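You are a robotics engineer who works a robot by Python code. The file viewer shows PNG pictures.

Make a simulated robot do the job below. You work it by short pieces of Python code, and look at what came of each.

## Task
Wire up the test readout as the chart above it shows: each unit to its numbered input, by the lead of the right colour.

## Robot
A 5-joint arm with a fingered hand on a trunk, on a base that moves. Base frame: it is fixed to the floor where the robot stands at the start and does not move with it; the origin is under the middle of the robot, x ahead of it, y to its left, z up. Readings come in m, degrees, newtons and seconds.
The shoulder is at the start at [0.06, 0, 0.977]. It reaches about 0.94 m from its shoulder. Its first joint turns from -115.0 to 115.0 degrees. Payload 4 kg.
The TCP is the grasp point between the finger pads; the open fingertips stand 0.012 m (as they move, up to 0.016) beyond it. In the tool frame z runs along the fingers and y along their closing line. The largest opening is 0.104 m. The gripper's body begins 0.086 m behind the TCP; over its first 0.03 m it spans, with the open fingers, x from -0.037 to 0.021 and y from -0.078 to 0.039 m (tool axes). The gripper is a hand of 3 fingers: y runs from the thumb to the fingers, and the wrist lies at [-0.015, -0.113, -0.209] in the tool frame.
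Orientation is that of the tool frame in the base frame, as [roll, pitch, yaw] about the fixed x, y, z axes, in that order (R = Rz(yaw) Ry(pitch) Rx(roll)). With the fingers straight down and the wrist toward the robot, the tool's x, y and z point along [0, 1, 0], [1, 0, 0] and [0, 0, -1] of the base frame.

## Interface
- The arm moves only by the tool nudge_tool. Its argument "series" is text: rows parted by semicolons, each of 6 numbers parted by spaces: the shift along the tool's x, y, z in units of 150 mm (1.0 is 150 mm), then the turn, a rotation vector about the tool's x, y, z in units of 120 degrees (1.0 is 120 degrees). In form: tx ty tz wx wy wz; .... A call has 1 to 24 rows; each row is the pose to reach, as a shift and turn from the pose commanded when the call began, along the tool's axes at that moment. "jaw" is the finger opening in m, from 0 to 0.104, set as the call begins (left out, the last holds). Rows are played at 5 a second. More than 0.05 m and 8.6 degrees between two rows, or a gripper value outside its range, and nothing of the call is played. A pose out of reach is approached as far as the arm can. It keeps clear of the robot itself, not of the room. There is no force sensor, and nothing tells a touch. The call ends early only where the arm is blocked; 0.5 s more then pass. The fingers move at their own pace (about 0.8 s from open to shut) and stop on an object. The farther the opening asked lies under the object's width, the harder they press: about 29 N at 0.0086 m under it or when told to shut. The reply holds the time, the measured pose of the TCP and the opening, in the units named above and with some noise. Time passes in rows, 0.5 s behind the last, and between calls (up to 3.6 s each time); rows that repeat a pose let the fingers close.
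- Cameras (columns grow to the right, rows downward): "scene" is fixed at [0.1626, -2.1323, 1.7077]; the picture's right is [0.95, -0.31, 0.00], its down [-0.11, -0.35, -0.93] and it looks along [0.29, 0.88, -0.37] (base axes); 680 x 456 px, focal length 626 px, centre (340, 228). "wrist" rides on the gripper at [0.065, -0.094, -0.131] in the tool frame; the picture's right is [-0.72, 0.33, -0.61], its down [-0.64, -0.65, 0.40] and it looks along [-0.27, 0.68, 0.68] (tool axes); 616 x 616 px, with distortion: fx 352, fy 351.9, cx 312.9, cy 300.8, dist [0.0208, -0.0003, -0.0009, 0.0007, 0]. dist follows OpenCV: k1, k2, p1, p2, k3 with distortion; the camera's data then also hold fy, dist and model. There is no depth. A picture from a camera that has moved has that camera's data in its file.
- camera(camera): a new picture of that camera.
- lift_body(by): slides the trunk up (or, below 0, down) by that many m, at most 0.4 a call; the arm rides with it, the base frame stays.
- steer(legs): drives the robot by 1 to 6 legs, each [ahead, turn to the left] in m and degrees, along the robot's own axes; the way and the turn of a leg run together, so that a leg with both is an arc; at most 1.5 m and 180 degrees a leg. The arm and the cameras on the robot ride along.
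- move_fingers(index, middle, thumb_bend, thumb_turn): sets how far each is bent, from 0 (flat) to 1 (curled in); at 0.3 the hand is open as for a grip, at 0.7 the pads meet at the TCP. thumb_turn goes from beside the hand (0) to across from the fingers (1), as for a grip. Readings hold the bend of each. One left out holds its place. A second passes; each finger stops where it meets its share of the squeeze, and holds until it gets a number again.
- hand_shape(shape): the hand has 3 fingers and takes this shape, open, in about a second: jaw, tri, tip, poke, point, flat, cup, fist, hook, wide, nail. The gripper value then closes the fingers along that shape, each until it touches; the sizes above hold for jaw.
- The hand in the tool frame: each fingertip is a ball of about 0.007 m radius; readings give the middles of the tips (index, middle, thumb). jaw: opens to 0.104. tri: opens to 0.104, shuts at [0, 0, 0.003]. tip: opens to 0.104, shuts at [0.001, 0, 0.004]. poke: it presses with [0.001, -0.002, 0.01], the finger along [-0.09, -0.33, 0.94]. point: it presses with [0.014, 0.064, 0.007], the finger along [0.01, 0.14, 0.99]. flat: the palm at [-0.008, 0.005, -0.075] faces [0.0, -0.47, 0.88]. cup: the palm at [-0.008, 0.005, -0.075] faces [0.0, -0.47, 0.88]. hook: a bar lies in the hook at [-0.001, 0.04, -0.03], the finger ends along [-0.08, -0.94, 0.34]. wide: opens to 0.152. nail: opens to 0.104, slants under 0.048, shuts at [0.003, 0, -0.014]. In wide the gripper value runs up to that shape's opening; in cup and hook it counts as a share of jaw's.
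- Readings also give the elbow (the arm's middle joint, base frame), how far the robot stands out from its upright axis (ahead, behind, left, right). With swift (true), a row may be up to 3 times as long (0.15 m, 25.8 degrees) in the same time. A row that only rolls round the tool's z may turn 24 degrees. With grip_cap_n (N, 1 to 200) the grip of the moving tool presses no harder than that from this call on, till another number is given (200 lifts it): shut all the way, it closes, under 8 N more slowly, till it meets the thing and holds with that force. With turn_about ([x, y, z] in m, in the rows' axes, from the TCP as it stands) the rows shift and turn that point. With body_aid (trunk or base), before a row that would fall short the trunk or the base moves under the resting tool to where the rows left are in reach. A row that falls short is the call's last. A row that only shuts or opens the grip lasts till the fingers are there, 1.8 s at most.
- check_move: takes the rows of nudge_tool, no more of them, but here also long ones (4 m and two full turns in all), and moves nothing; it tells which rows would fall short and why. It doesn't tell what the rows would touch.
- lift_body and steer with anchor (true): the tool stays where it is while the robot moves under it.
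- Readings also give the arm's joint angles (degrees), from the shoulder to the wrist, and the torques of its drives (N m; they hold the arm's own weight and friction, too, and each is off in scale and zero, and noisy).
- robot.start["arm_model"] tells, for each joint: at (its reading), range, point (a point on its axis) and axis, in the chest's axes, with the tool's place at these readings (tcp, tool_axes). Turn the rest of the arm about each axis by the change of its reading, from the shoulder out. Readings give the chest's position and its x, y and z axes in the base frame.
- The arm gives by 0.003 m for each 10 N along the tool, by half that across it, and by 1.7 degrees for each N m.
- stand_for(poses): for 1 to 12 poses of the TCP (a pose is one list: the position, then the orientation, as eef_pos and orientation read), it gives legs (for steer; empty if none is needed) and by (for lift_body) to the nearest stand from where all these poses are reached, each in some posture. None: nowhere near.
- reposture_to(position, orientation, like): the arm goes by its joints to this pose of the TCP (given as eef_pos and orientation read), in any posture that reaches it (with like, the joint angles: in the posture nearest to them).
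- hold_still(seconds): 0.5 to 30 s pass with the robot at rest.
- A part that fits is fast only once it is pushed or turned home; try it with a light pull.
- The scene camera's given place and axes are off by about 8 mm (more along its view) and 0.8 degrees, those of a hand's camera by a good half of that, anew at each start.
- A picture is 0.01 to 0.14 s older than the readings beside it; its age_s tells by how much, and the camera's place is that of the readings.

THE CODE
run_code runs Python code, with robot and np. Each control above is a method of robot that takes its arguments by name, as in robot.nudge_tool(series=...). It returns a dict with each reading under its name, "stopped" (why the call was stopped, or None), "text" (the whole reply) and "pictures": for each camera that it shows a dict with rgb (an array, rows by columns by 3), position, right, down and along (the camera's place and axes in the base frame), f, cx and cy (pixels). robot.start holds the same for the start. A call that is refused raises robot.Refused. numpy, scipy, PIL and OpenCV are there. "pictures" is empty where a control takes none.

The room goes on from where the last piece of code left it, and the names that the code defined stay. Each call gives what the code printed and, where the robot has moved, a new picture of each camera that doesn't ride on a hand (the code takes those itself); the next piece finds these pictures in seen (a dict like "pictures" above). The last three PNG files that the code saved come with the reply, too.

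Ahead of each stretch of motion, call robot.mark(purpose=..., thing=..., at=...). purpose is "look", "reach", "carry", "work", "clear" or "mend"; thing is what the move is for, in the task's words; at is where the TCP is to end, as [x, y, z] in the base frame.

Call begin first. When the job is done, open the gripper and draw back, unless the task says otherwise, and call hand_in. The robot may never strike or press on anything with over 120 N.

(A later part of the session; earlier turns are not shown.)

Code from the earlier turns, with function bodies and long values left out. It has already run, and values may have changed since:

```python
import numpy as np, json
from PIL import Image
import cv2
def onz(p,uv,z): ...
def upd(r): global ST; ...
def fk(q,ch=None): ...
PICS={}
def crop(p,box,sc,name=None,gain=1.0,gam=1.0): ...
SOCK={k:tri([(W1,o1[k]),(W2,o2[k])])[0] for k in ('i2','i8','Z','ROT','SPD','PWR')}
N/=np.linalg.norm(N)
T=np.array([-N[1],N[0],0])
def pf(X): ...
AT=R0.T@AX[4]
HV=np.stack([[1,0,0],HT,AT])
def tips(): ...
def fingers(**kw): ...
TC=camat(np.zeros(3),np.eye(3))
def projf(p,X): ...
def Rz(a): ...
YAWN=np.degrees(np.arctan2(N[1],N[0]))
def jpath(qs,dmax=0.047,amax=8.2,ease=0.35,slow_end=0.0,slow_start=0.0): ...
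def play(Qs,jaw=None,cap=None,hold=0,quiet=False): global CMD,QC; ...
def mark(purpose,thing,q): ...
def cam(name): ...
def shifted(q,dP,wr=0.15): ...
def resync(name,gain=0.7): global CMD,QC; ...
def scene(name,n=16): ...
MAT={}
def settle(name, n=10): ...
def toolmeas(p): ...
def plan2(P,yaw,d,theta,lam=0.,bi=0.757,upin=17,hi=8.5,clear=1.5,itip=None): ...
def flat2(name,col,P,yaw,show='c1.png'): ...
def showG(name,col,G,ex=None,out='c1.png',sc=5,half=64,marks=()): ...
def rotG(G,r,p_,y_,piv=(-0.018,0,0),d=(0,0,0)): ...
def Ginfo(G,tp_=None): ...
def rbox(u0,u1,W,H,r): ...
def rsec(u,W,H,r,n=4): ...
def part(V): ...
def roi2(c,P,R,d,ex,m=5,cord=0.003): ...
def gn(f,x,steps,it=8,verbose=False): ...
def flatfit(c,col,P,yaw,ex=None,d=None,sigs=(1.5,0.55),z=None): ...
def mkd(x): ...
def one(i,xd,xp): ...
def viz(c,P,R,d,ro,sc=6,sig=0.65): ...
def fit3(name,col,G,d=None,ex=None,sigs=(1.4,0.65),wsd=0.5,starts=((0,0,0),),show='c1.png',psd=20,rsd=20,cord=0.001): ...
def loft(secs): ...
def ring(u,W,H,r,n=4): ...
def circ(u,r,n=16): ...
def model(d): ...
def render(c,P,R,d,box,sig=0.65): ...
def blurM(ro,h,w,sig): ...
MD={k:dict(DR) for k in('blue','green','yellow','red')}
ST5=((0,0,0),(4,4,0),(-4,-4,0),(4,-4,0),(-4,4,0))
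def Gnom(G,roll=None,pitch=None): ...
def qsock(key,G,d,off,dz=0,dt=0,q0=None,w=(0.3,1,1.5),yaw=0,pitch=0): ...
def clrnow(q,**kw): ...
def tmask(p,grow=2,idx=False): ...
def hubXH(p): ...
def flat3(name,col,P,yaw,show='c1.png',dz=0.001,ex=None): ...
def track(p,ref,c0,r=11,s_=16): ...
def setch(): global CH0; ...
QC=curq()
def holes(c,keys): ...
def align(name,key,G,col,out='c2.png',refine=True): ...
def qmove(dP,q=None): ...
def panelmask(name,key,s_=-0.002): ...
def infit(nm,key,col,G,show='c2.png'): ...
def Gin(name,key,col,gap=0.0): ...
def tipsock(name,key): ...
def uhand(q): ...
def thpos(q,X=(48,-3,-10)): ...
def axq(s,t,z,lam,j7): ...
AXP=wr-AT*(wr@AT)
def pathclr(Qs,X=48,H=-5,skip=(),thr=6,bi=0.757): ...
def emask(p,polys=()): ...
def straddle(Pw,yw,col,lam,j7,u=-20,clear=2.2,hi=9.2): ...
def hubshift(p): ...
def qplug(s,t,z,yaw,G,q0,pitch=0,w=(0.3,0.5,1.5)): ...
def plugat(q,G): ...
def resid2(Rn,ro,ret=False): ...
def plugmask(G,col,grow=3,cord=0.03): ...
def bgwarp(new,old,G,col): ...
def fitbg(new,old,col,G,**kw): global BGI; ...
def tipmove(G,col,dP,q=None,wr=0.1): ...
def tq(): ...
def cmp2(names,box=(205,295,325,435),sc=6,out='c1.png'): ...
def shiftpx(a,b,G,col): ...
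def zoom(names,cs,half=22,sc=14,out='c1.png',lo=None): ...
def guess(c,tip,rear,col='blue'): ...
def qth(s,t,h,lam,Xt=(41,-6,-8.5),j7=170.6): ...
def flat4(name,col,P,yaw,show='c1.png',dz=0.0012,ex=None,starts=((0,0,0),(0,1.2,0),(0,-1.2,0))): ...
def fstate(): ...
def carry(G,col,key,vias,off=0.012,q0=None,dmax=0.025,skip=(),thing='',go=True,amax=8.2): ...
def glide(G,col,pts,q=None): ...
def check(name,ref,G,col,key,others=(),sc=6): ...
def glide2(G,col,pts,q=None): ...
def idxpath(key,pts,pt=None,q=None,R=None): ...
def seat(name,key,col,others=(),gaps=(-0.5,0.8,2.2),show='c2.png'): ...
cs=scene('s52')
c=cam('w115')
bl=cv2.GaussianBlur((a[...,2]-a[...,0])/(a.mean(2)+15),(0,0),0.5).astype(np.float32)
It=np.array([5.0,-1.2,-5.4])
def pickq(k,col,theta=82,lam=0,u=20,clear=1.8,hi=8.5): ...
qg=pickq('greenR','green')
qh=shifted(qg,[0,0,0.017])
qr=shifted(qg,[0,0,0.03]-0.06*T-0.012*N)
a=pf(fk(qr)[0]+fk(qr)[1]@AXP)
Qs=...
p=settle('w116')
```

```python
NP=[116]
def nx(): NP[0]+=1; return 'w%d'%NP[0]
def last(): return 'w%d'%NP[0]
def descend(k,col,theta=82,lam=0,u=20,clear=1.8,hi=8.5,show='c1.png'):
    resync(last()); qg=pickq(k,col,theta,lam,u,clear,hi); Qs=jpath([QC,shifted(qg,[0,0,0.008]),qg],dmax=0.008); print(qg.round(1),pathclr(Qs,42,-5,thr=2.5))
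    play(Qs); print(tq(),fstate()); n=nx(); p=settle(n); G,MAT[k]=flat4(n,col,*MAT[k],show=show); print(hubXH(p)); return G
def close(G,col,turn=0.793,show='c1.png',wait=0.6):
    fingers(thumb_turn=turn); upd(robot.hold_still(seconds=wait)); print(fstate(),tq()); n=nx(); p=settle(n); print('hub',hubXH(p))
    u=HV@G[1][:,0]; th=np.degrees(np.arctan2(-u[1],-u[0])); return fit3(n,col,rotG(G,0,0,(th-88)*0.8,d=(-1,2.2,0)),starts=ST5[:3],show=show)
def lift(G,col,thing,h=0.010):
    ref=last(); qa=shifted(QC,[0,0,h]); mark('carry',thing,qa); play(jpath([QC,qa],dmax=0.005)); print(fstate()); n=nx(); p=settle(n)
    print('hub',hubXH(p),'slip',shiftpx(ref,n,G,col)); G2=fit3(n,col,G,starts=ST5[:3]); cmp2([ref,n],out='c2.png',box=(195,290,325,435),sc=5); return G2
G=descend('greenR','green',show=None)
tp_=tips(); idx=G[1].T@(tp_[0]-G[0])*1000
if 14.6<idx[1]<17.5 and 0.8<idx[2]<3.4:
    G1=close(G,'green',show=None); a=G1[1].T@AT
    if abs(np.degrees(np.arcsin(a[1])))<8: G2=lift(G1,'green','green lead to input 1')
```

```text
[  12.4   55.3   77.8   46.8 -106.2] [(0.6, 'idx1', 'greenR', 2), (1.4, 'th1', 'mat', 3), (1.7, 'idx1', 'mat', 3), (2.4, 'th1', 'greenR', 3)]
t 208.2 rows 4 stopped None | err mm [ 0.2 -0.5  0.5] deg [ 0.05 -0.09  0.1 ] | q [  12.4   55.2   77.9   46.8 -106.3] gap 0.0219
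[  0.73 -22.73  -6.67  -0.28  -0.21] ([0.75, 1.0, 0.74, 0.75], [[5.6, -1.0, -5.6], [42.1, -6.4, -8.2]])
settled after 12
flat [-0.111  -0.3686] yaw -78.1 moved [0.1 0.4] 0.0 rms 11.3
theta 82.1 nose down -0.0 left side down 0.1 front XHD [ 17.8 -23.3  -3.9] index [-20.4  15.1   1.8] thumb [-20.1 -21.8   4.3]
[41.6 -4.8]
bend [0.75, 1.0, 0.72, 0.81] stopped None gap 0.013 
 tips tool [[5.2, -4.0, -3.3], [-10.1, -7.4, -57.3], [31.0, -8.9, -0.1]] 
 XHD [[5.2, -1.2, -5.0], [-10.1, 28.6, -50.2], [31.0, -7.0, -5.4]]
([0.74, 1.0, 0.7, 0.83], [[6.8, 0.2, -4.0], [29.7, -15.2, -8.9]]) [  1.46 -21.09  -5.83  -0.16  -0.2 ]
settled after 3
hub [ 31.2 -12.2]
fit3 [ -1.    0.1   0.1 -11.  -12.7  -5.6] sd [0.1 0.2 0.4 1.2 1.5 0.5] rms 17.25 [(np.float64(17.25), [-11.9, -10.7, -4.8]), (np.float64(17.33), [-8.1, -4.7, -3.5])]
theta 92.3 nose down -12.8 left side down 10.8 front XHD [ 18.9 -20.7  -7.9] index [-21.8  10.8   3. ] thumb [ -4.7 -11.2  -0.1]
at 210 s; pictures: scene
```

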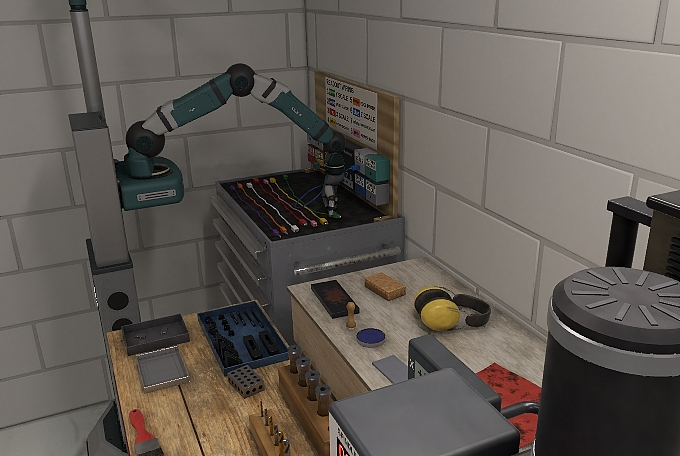

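```python
cmp2(['w117','w118'],box=(195,280,335,435),sc=6)
for yy_ in (-14,-22): G1=fit3('w118','green',rotG(G,0,0,-yy_,d=(0,1,0)),starts=ST5[:3],show='c2.png')
```

```text
fit3 [ 3.8 -0.2  0.  10.6 10.7  8.5] sd [0.1 0.1 0.4 1.4 0.7 0.2] rms 15.97 [(np.float64(15.99), [10.2, 11.6, 8.5]), (np.float64(16.1), [6.4, 15.9, 9.0])]
theta 59.6 nose down 10.7 left side down -10.2 front XHD [  9.  -24.2  -0.5] index [-20.3  14.   -3. ] thumb [-19.4 -12.2   7.1]
fit3 [  4.7   0.2  -0.  -12.2  -1.6   0.2] sd [0.1 0.1 0.2 0.3 0.4 0.2] rms 12.96 [(np.float64(13.04), [-10.9, 0.3, 0.8]), (np.float64(13.08), [-10.5, 1.2, 1.1])]
theta 59.8 nose down -1.6 left side down 12.3 front XHD [  7.8 -24.9  -4.3] index [-21.2  13.1   3.1] thumb [-19.2 -14.9   1.9]
at 210 s; pictures: c1.png, c2.png
```

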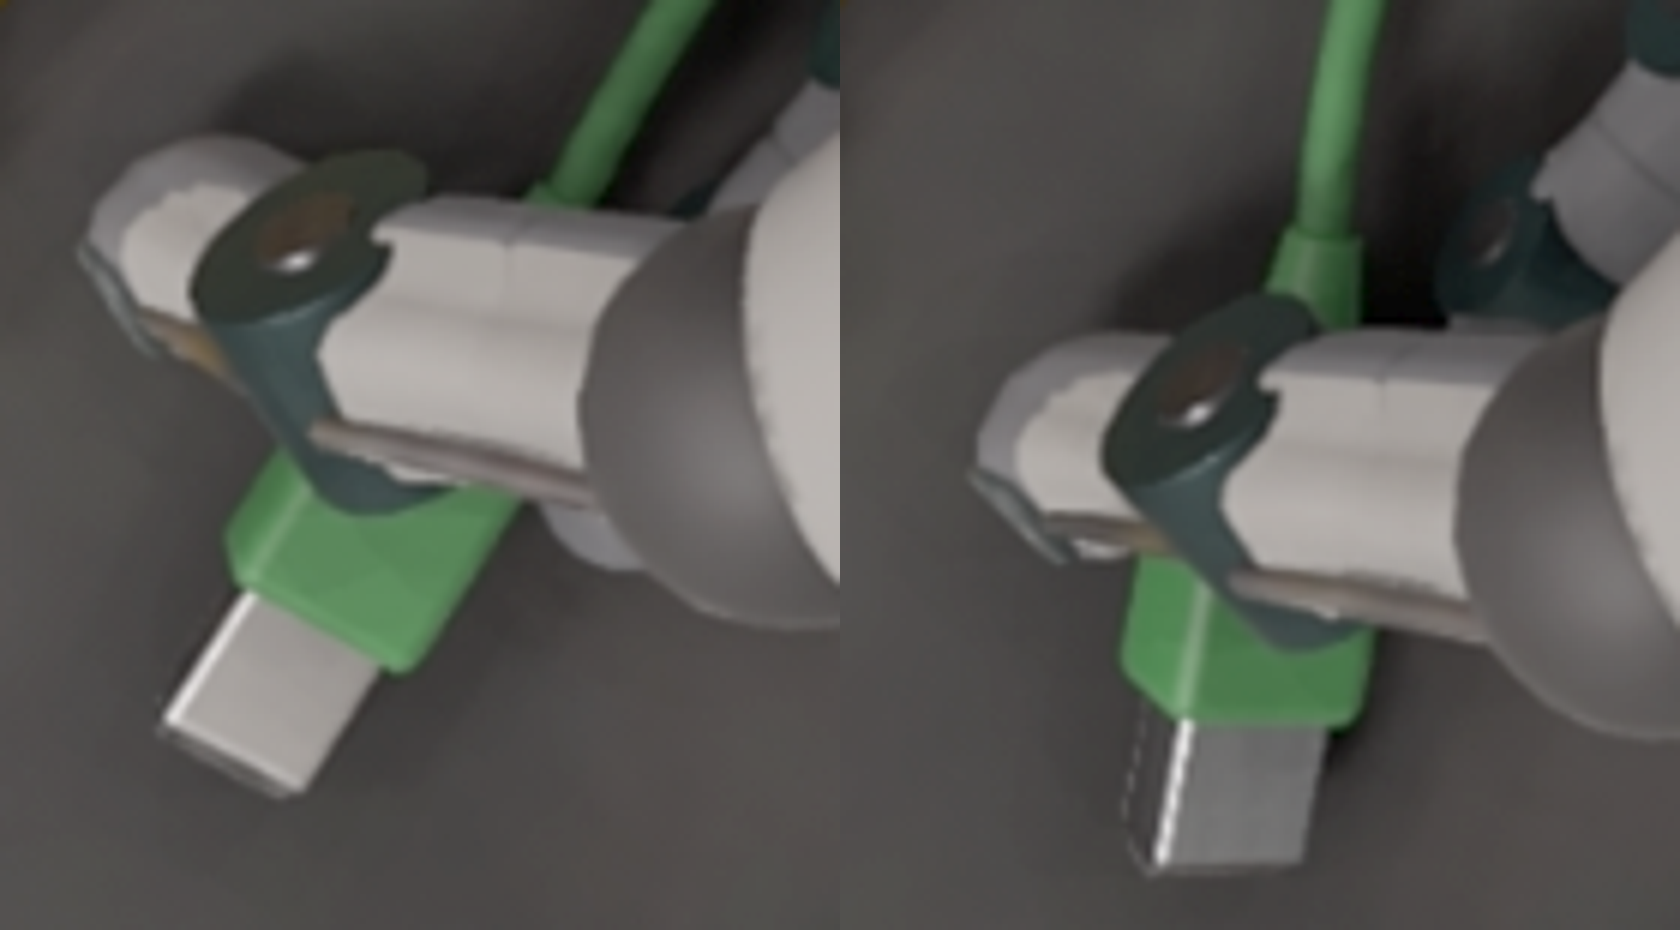

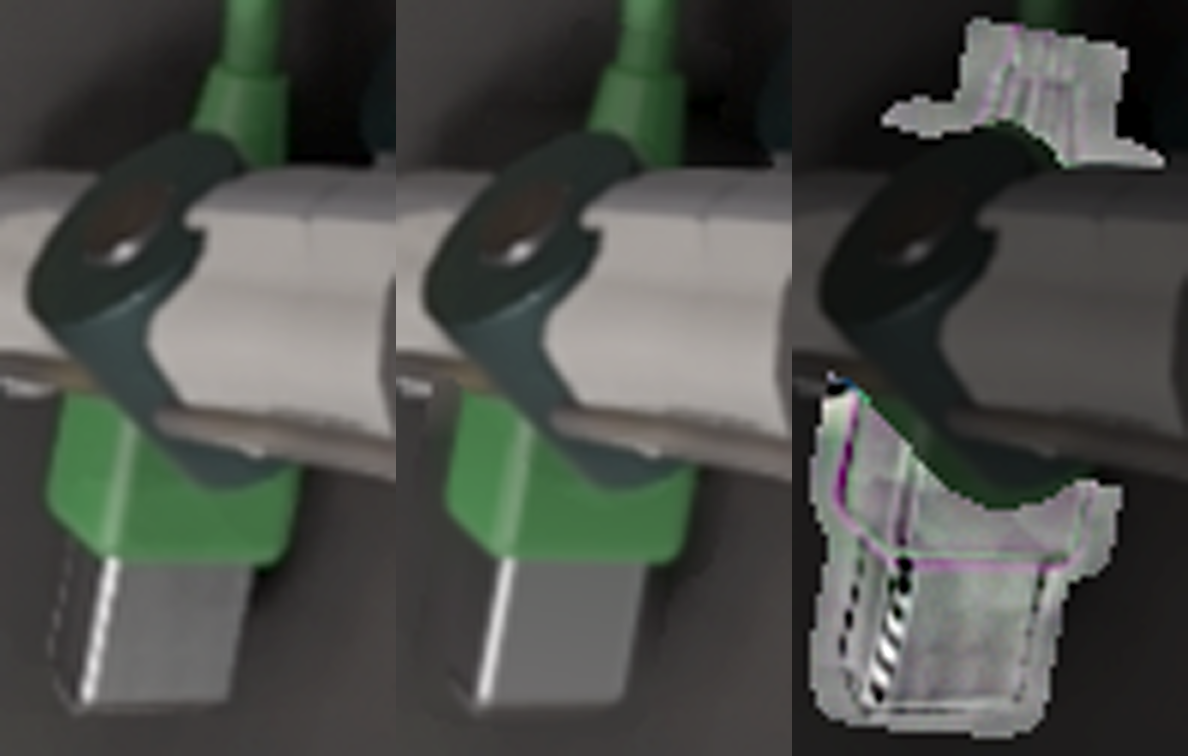

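```python
robot.mark(purpose='mend',thing='green lead, right plug',at=[round(float(v),4) for v in fk(QC)[0]])
r=fingers(thumb_bend=0.735,thumb_turn=0.66); n=nx(); p=settle(n); print(hubXH(p))
Pt,Rt=toolmeas(p); u=Rt@G1[1][:,0]; G,MAT['greenR']=flat4(n,'green',Pt+Rt@G1[0],np.degrees(np.arctan2(u[1],u[0]))); crop(p,(130,220,400,450),4,'c2.png',gam=0.7)
```

```text
bend [0.75, 1.0, 0.68, 0.8] stopped None gap 0.0196 
 tips tool [[4.6, -3.4, -2.9], [-10.1, -7.4, -57.3], [35.2, -20.6, 0.9]] 
 XHD [[4.6, -1.0, -4.4], [-10.1, 28.6, -50.2], [35.2, -17.0, -11.7]]
settled after 2
[ 37.2 -12.5]
flat [-0.0974 -0.3702] yaw -85.3 moved [2.9 2.6] -29.5 rms 12.9
theta 89.3 nose down -0.0 left side down -0.0 front XHD [  4.1 -26.1  -4.4] index [-25.1  -0.2  -0. ] thumb [ -9.5 -31.    7.3]
at 212 s; pictures: scene, c1.png, c2.png
```

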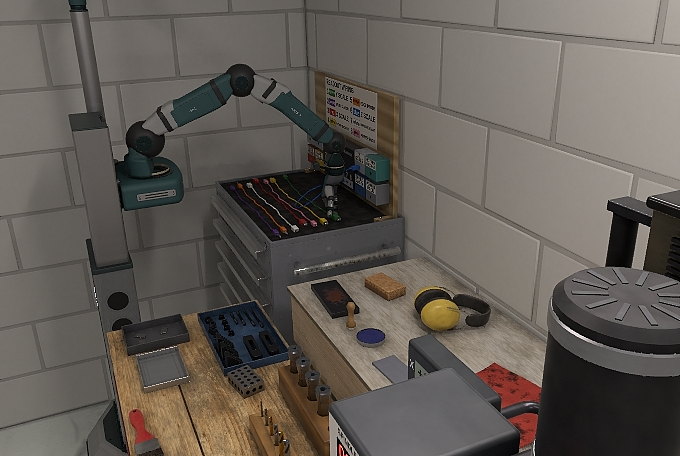

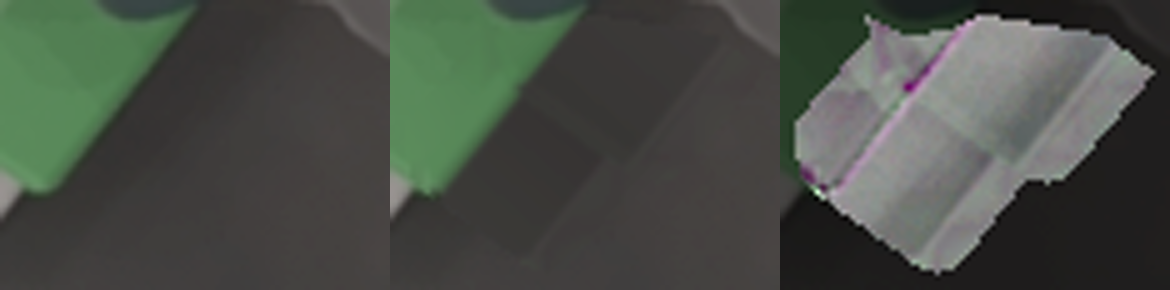

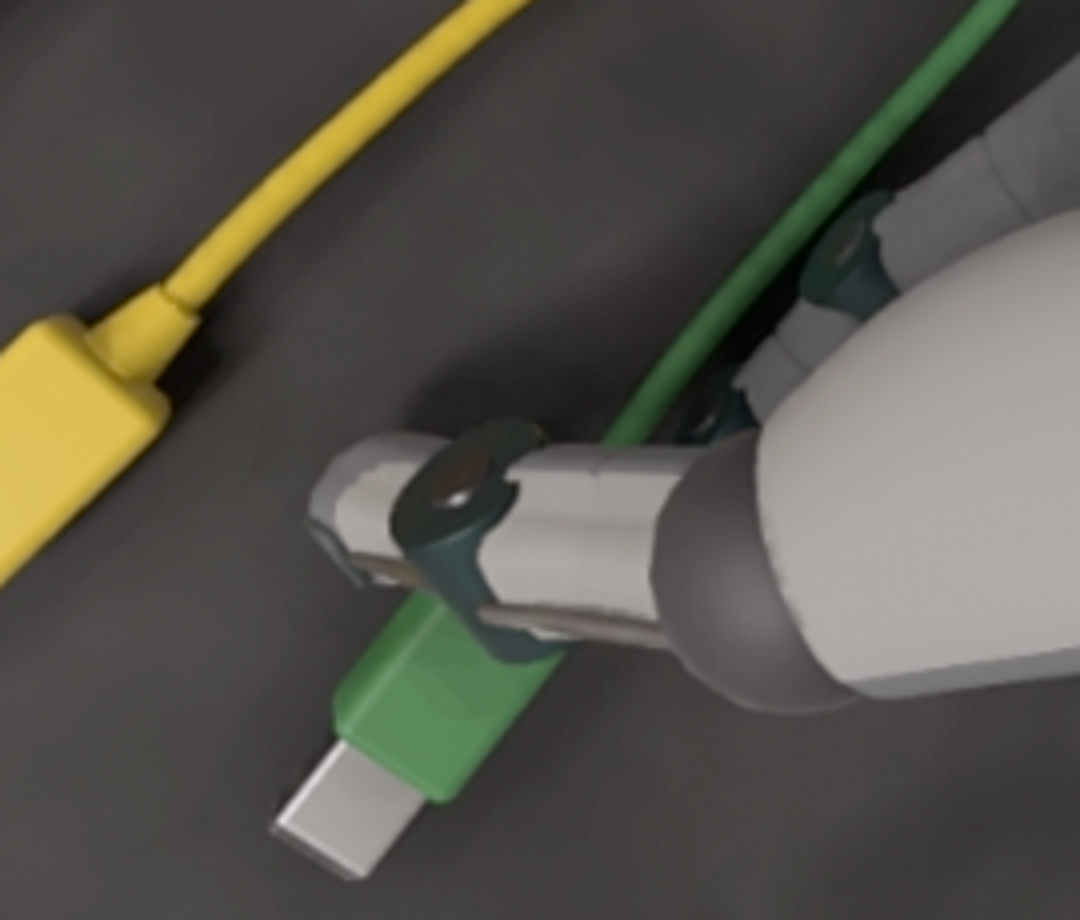

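```python
r=fingers(thumb_bend=0.735,thumb_turn=0.66); n=nx(); p=settle(n); print(hubXH(p)); c=cam(n)
P_,y_=guess(c,(130+318/4,220+852/4),(130+565/4,220+520/4),'green'); G,MAT['greenR']=flat4(n,'green',P_,y_); crop(p,(130,220,400,450),4,'c2.png',gam=0.7)
```

```text
bend [0.75, 1.0, 0.78, 0.76] stopped None gap 0.0202 
 tips tool [[5.5, -3.8, -3.3], [-10.1, -7.4, -57.3], [40.0, -4.3, -3.6]] 
 XHD [[5.5, -1.0, -4.9], [-10.1, 28.6, -50.2], [40.0, -1.3, -5.5]]
settled after 11
[39.1 -1. ]
flat [-0.1098 -0.3828] yaw -84.4 moved [ 2.1 -0.8] -1.6 rms 8.8
theta 88.4 nose down -0.0 left side down 0.0 front XHD [ 17.5 -37.7  -4.5] index [-36.3  13.    0.5] thumb [-37.  -21.5   1. ]
at 213 s; pictures: scene, c1.png, c2.png
```

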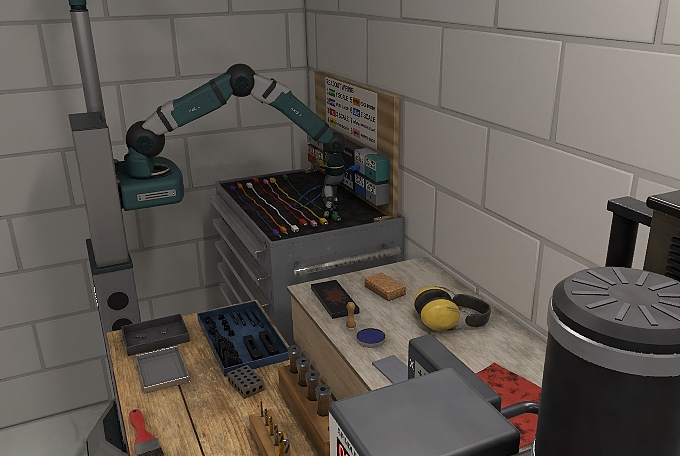

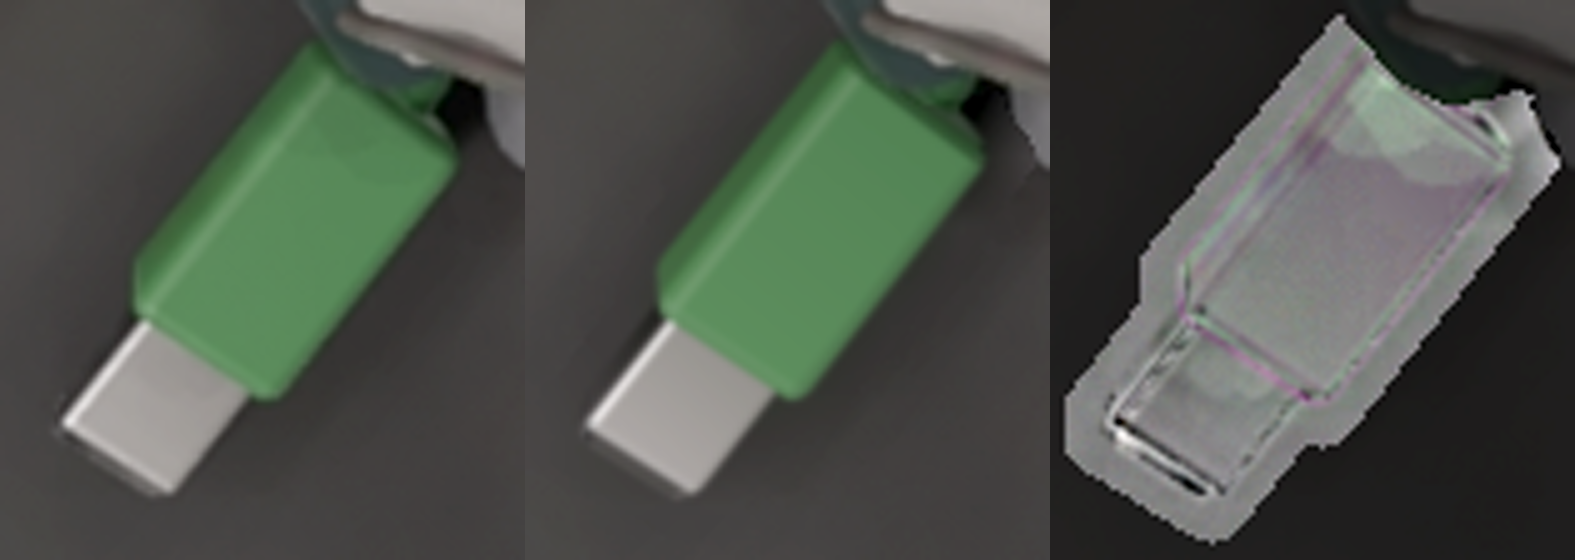

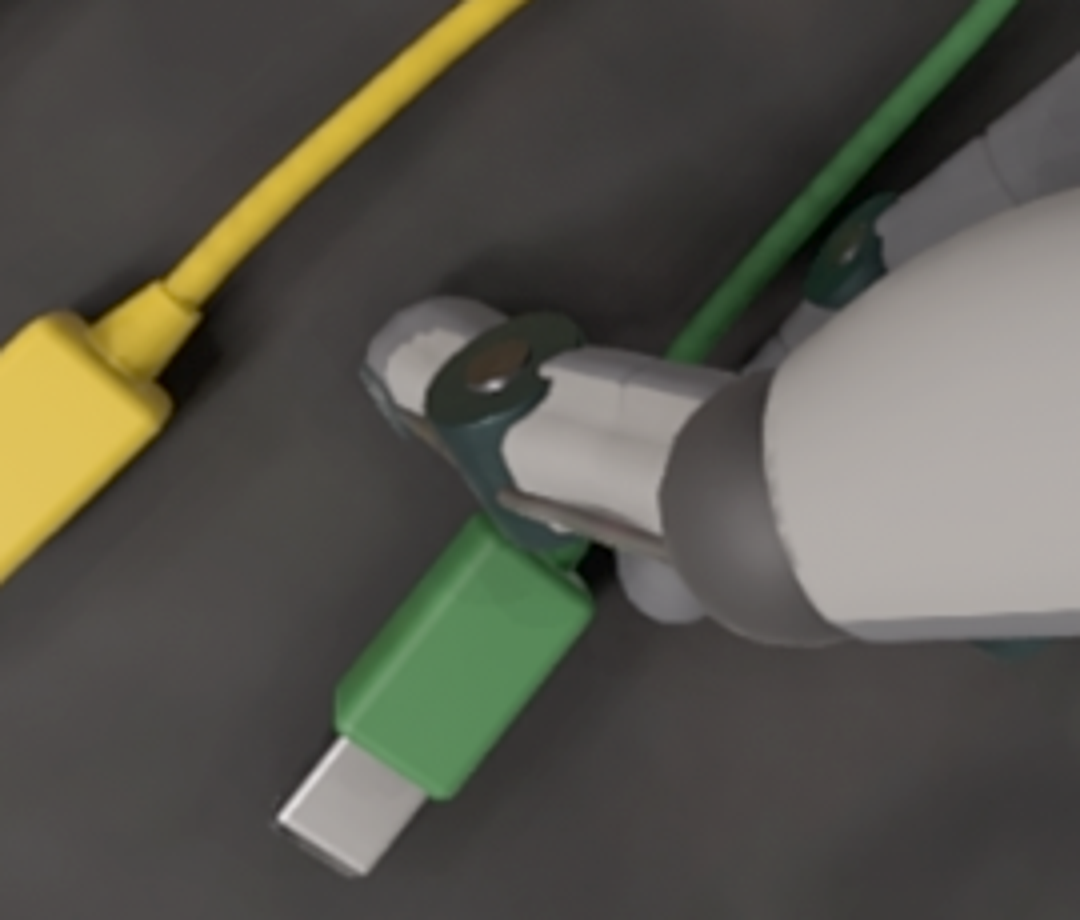

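```python
r=fingers(index=0.749,thumb_turn=0.635); n=nx(); p=settle(n); print(hubXH(p)); resync(n)
It=np.array([5.2,-0.9,-3.2]); it_=HV.T@It/1000
qa=pickq('greenR','green',84,0,34,2.6,9.0); qg=pickq('greenR','green',84,0,18,1.9,8.4); Qs=jpath([QC,qa,qg],dmax=0.007); print(pathclr(Qs,42,-1,thr=2.5,bi=0.747))
play(Qs); print(tq(),fstate()); n=nx(); p=settle(n); G,MAT['greenR']=flat4(n,'green',*MAT['greenR']); print(hubXH(p))
```

```text
bend [0.74, 1.0, 0.78, 0.73] stopped None gap 0.0237 
 tips tool [[5.0, -1.0, -1.4], [-10.1, -7.4, -57.3], [43.6, -3.0, -5.4]] 
 XHD [[5.0, 0.0, -1.7], [-10.1, 28.6, -50.2], [43.6, 0.9, -6.1]]
settled after 2
[42.3  0.2]
[(-4.0, 'flange', 'boot Z', 2), (0.5, 'th1', 'mat', 3), (0.6, 'th1', 'greenR', 2), (0.9, 'idx1', 'greenR', 4), (1.6, 'idx1', 'mat', 3), (1.9, 'idx2', 'greenR', 4)]
t 215.4 rows 5 stopped None | err mm [ 0.2 -0.3 -1.2] deg [-0.06 -0.5   0.24] | q [  14.    56.7   74.8   48.  -103.7] gap 0.0249
[  1.82 -23.36  -7.33  -0.5   -0.17] ([0.75, 1.0, 0.78, 0.73], [[3.6, -2.1, -7.1], [43.6, 0.9, -6.1]])
settled after 3
flat [-0.1093 -0.3835] yaw -84.2 moved [0.7 0.4] 0.2 rms 11.1
theta 84.0 nose down 0.1 left side down 0.5 front XHD [ 19.6 -21.3  -3.7] index [-17.4  17.9   3.5] thumb [-24.6 -21.6   2.1]
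[42.4  0.2]
at 215 s; pictures: scene, c1.png
```

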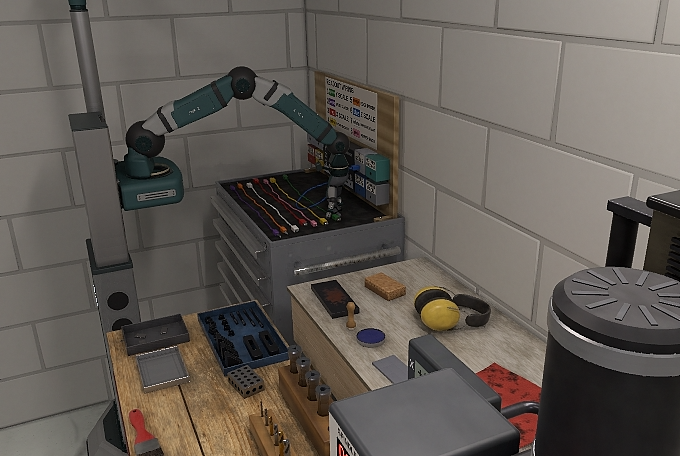

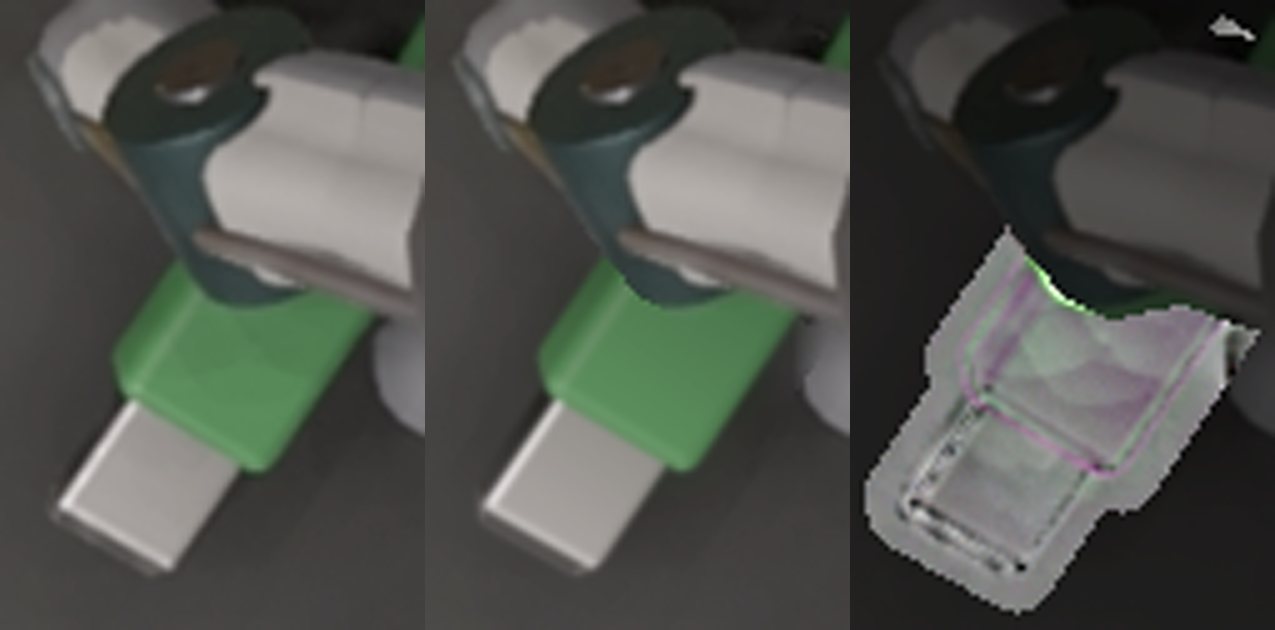

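```python
ns=['w117','w120','w121','w122']; print([(n,(np.array(PICS[n]['st']['fingertips'])[0]@HV.T*1000).round(1).tolist()) for n in ns])
ims=[np.array(crop(PICS[n],(270,255,370,395),4.6,gam=0.65)) for n in ns]
for im in ims:
    for x in range(0,100,10): cv2.line(im,(int(x*4.6),0),(int(x*4.6),8),(255,255,0),1)
    for y in range(0,140,10): cv2.line(im,(0,int(y*4.6)),(8,int(y*4.6)),(255,255,0),1)
Image.fromarray(np.hstack(ims)).save('c1.png')
for X in ([5,-1,-5.6],[5,0,-1.7],[3.6,-2.1,-7.1]): print(X,projf(TC,HV.T@np.array(X)/1000).round(1))
```

```text
[('w117', [5.6, -1.0, -5.6]), ('w120', [5.5, -1.0, -4.9]), ('w121', [5.0, 0.0, -1.7]), ('w122', [3.6, -2.1, -7.1])]
[5, -1, -5.6] [[298.9 360.4]]
[5, 0, -1.7] [[298.2 356.9]]
[3.6, -2.1, -7.1] [[300.4 364.8]]
at 215 s; pictures: c1.png
```

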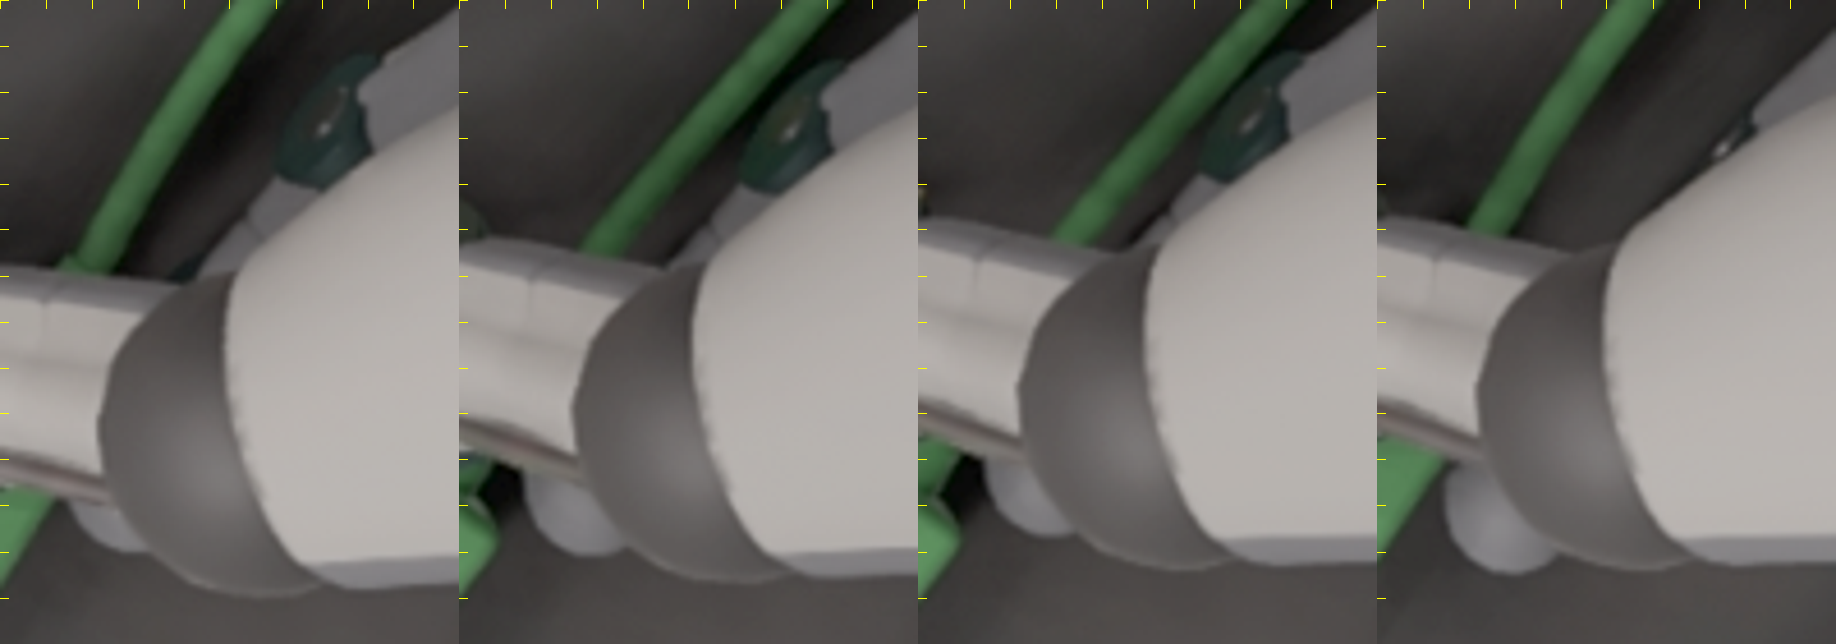

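```python
play([shifted(QC,[0,0,0.0028]-0.0008*N)]); r=fingers(index=0.748); n=nx(); p=settle(n); G,MAT['greenR']=flat4(n,'green',*MAT['greenR']); print(hubXH(p),tq())
```

```text
t 216.0 rows 1 stopped None | err mm [-0.1 -0.8 -1.6] deg [-0.06 -0.5   0.24] | q [  14.1   56.3   75.1   48.1 -103.8] gap 0.0237
bend [0.74, 1.0, 0.78, 0.73] stopped None gap 0.0238 
 tips tool [[5.0, -2.4, -2.1], [-10.1, -7.4, -57.3], [43.6, -3.0, -5.4]] 
 XHD [[5.0, -0.7, -3.1], [-10.1, 28.6, -50.2], [43.6, 0.9, -6.1]]
settled after 2
flat [-0.109  -0.3837] yaw -84.1 moved [0.2 0.3] 0.0 rms 11.3
theta 83.9 nose down 0.1 left side down 0.5 front XHD [ 18.5 -20.8  -1.4] index [-18.6  15.5   1.8] thumb [-24.2 -22.8   4.5]
[42.3  0.2] [  1.21 -24.68  -7.73  -0.49  -0.17]
at 217 s; pictures: scene, c1.png
```

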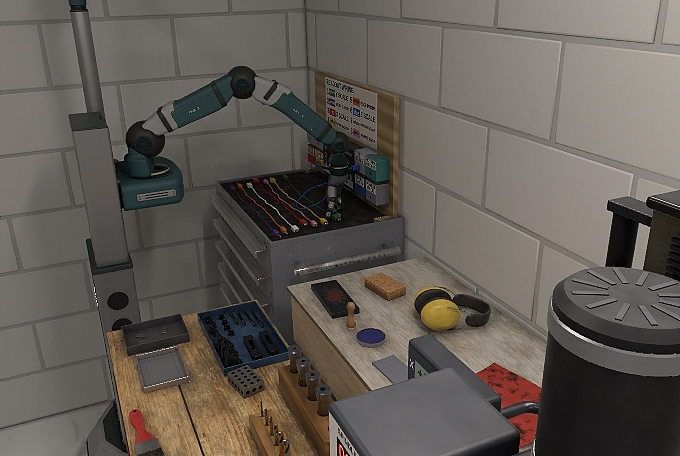

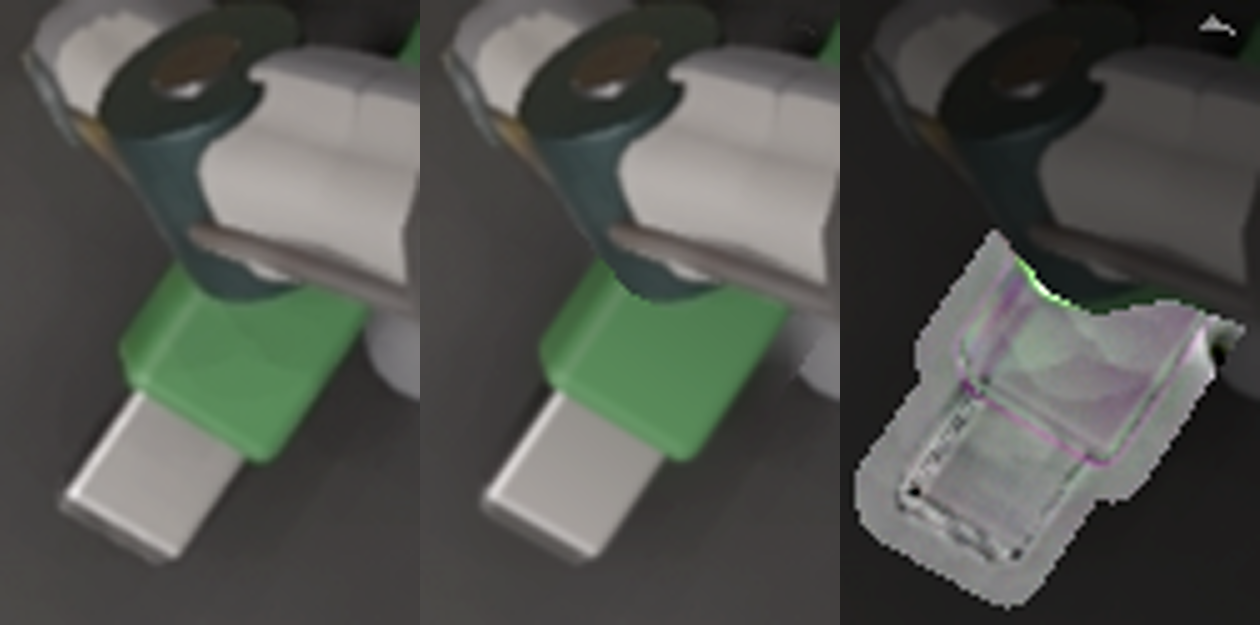

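```python
G1=close(G,'green',turn=0.79); a=G1[1].T@AT; u=HV@G1[1][:,0]; th=np.degrees(np.arctan2(-u[1],-u[0]))
if abs(np.degrees(np.arcsin(a[1])))<8 and th>78: G2=lift(G1,'green','green lead to input 1')
else: cmp2(['w123',last()],out='c2.png',box=(195,280,335,435),sc=6)
```

```text
bend [0.74, 1.0, 0.65, 0.8] stopped None gap 0.0135 
 tips tool [[6.3, -2.1, -1.5], [-10.1, -7.4, -57.3], [33.9, -6.3, -2.8]] 
 XHD [[6.3, -0.8, -2.5], [-10.1, 28.6, -50.2], [33.9, -3.3, -6.0]]
([0.74, 1.0, 0.73, 0.8], [[6.3, -0.8, -2.5], [35.1, 0.7, -6.0]]) [  1.16 -24.13  -7.33  -0.44  -0.16]
settled after 5
hub [34.3 -4.4]
fit3 [ 1.1 -1.4 -0.  -4.1  0.2  0.9] sd [0.1 0.1 0.2 0.4 0.4 0.2] rms 12.19 [(np.float64(12.21), [-3.4, 1.2, 1.2]), (np.float64(12.33), [-10.9, -0.5, 0.6])]
theta 86.3 nose down 0.3 left side down 4.6 front XHD [ 18.5 -20.8  -1.3] index [-19.2  13.3   2.1] thumb [-22.6 -15.5   3.3]
t 219.7 rows 4 stopped None | err mm [ 1.  -0.5 -1.5] deg [-0.   -0.1  -0.01] | q [  14.1   55.5   74.7   49.7 -103.6] gap 0.0136
([0.74, 1.0, 0.72, 0.8], [[6.3, -0.8, -2.5], [35.1, 0.7, -6.0]])
settled after 2
hub [34.6 -4.9] slip [[-0.4, 0.1], [-0.4, -0.6]]
fit3 [-0.4 -0.4  0.1 -3.2  1.6 -0.8] sd [0.1 0.1 0.2 0.3 0.5 0.2] rms 12.29 [(np.float64(12.31), [-1.5, 4.2, 0.1]), (np.float64(12.37), [-8.8, -0.4, -1.5])]
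theta 87.3 nose down 1.9 left side down 7.7 front XHD [ 19.2 -20.4  -1. ] index [-19.1  13.6   2.7] thumb [-22.  -15.3   2.2]
at 220 s; pictures: scene, c1.png, c2.png
```

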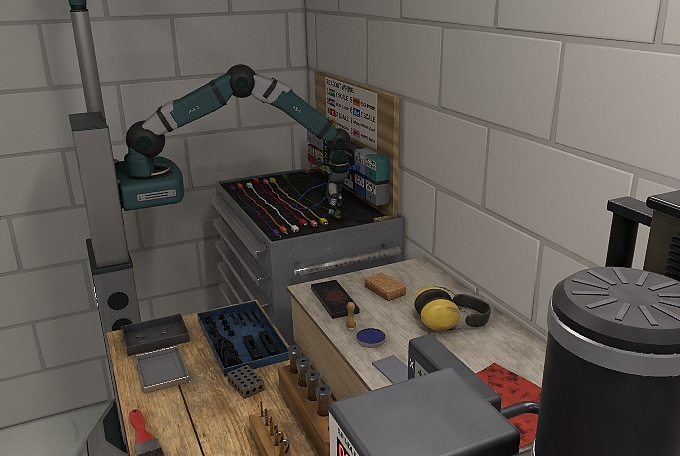

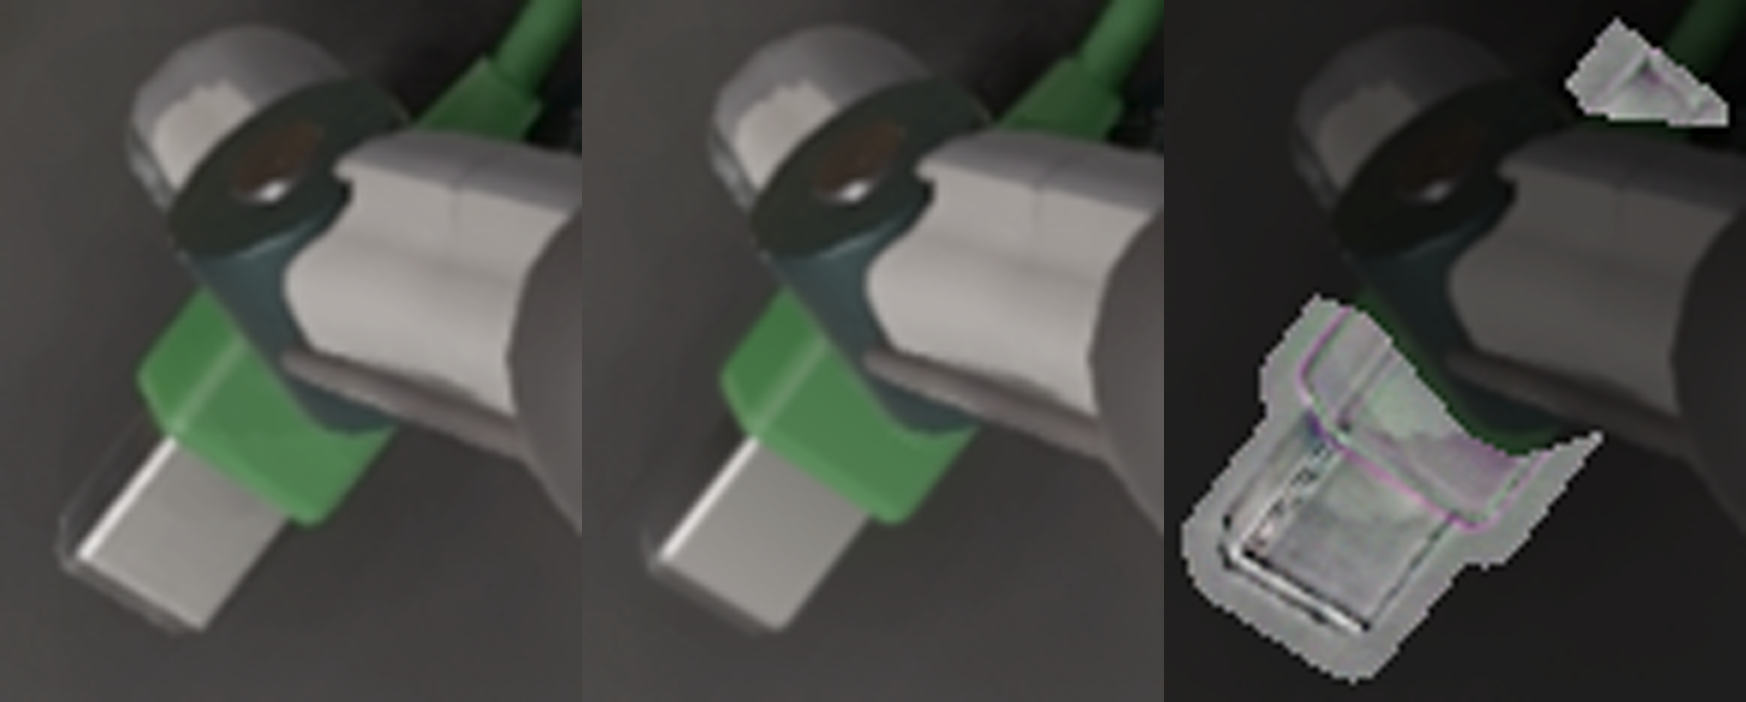

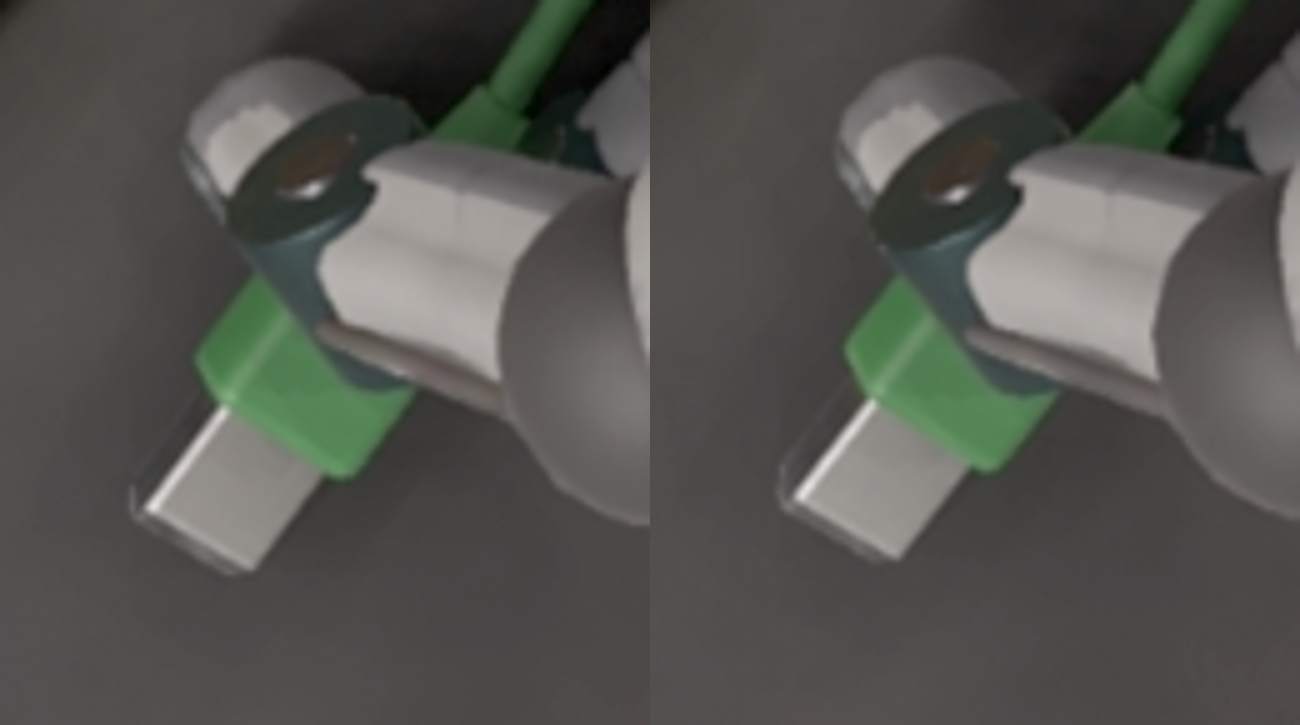

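```python
ref=last(); q0=QC.copy(); robot.mark(purpose='mend',thing='green lead, right plug',at=[round(float(v),4) for v in fk(QC)[0]])
play([shifted(q0,[0,0,dz]) for dz in (-0.005,-0.009,-0.011,-0.0122)]); print(tq(),fstate()); n=nx(); p=settle(n); print(hubXH(p)); Gm=fit3(n,'green',rotG(G2,6,0,0),starts=ST5[:3],show=None)
G3=lift(Gm,'green','green lead to input 1',h=0.012)
```

```text
t 220.8 rows 4 stopped None | err mm [-0.1 -0.6 -0.1] deg [-0.05 -0.25  0.04] | q [  14.1   56.6   74.8   48.4 -103.6] gap 0.0141
[  0.66 -21.91  -6.67  -0.33  -0.2 ] ([0.74, 1.0, 0.72, 0.8], [[5.7, -0.5, -4.2], [35.1, 0.7, -6.0]])
settled after 3
[35.  -5.2]
fit3 [ 0.5  0.6  0.1 -0.4 -1.3  0.9] sd [0.1 0.1 0.2 0.4 0.4 0.2] rms 12.15 [(np.float64(12.3), [3.1, 0.6, 1.7]), (np.float64(12.34), [-6.3, -2.0, 0.5])]
theta 86.3 nose down 0.6 left side down 2.1 front XHD [ 18.2 -20.9  -1.4] index [-19.7  13.7   3.1] thumb [-22.7 -15.6   3.7]
t 222.1 rows 4 stopped None | err mm [ 0.3 -0.6 -0.6] deg [-0.   -0.1   0.04] | q [  14.1   55.5   74.7   49.7 -103.6] gap 0.0138
([0.74, 1.0, 0.72, 0.8], [[5.2, -0.4, -2.6], [35.1, 0.7, -6.0]])
settled after 3
hub [34.6 -5.1] slip [[-0.3, -0.3], [-0.4, -0.3]]
fit3 [-0.5 -0.5  0.2 -4.2  0.7 -0.4] sd [0.1 0.1 0.3 0.4 0.4 0.2] rms 12.29 [(np.float64(12.3), [-2.4, 3.3, 0.4]), (np.float64(12.42), [-10.7, -0.1, -0.6])]
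theta 86.8 nose down 1.3 left side down 6.2 front XHD [ 18.9 -20.4  -1.5] index [-19.2  14.6   2.3] thumb [-22.1 -15.3   2.3]
at 222 s; pictures: scene, c1.png, c2.png
```

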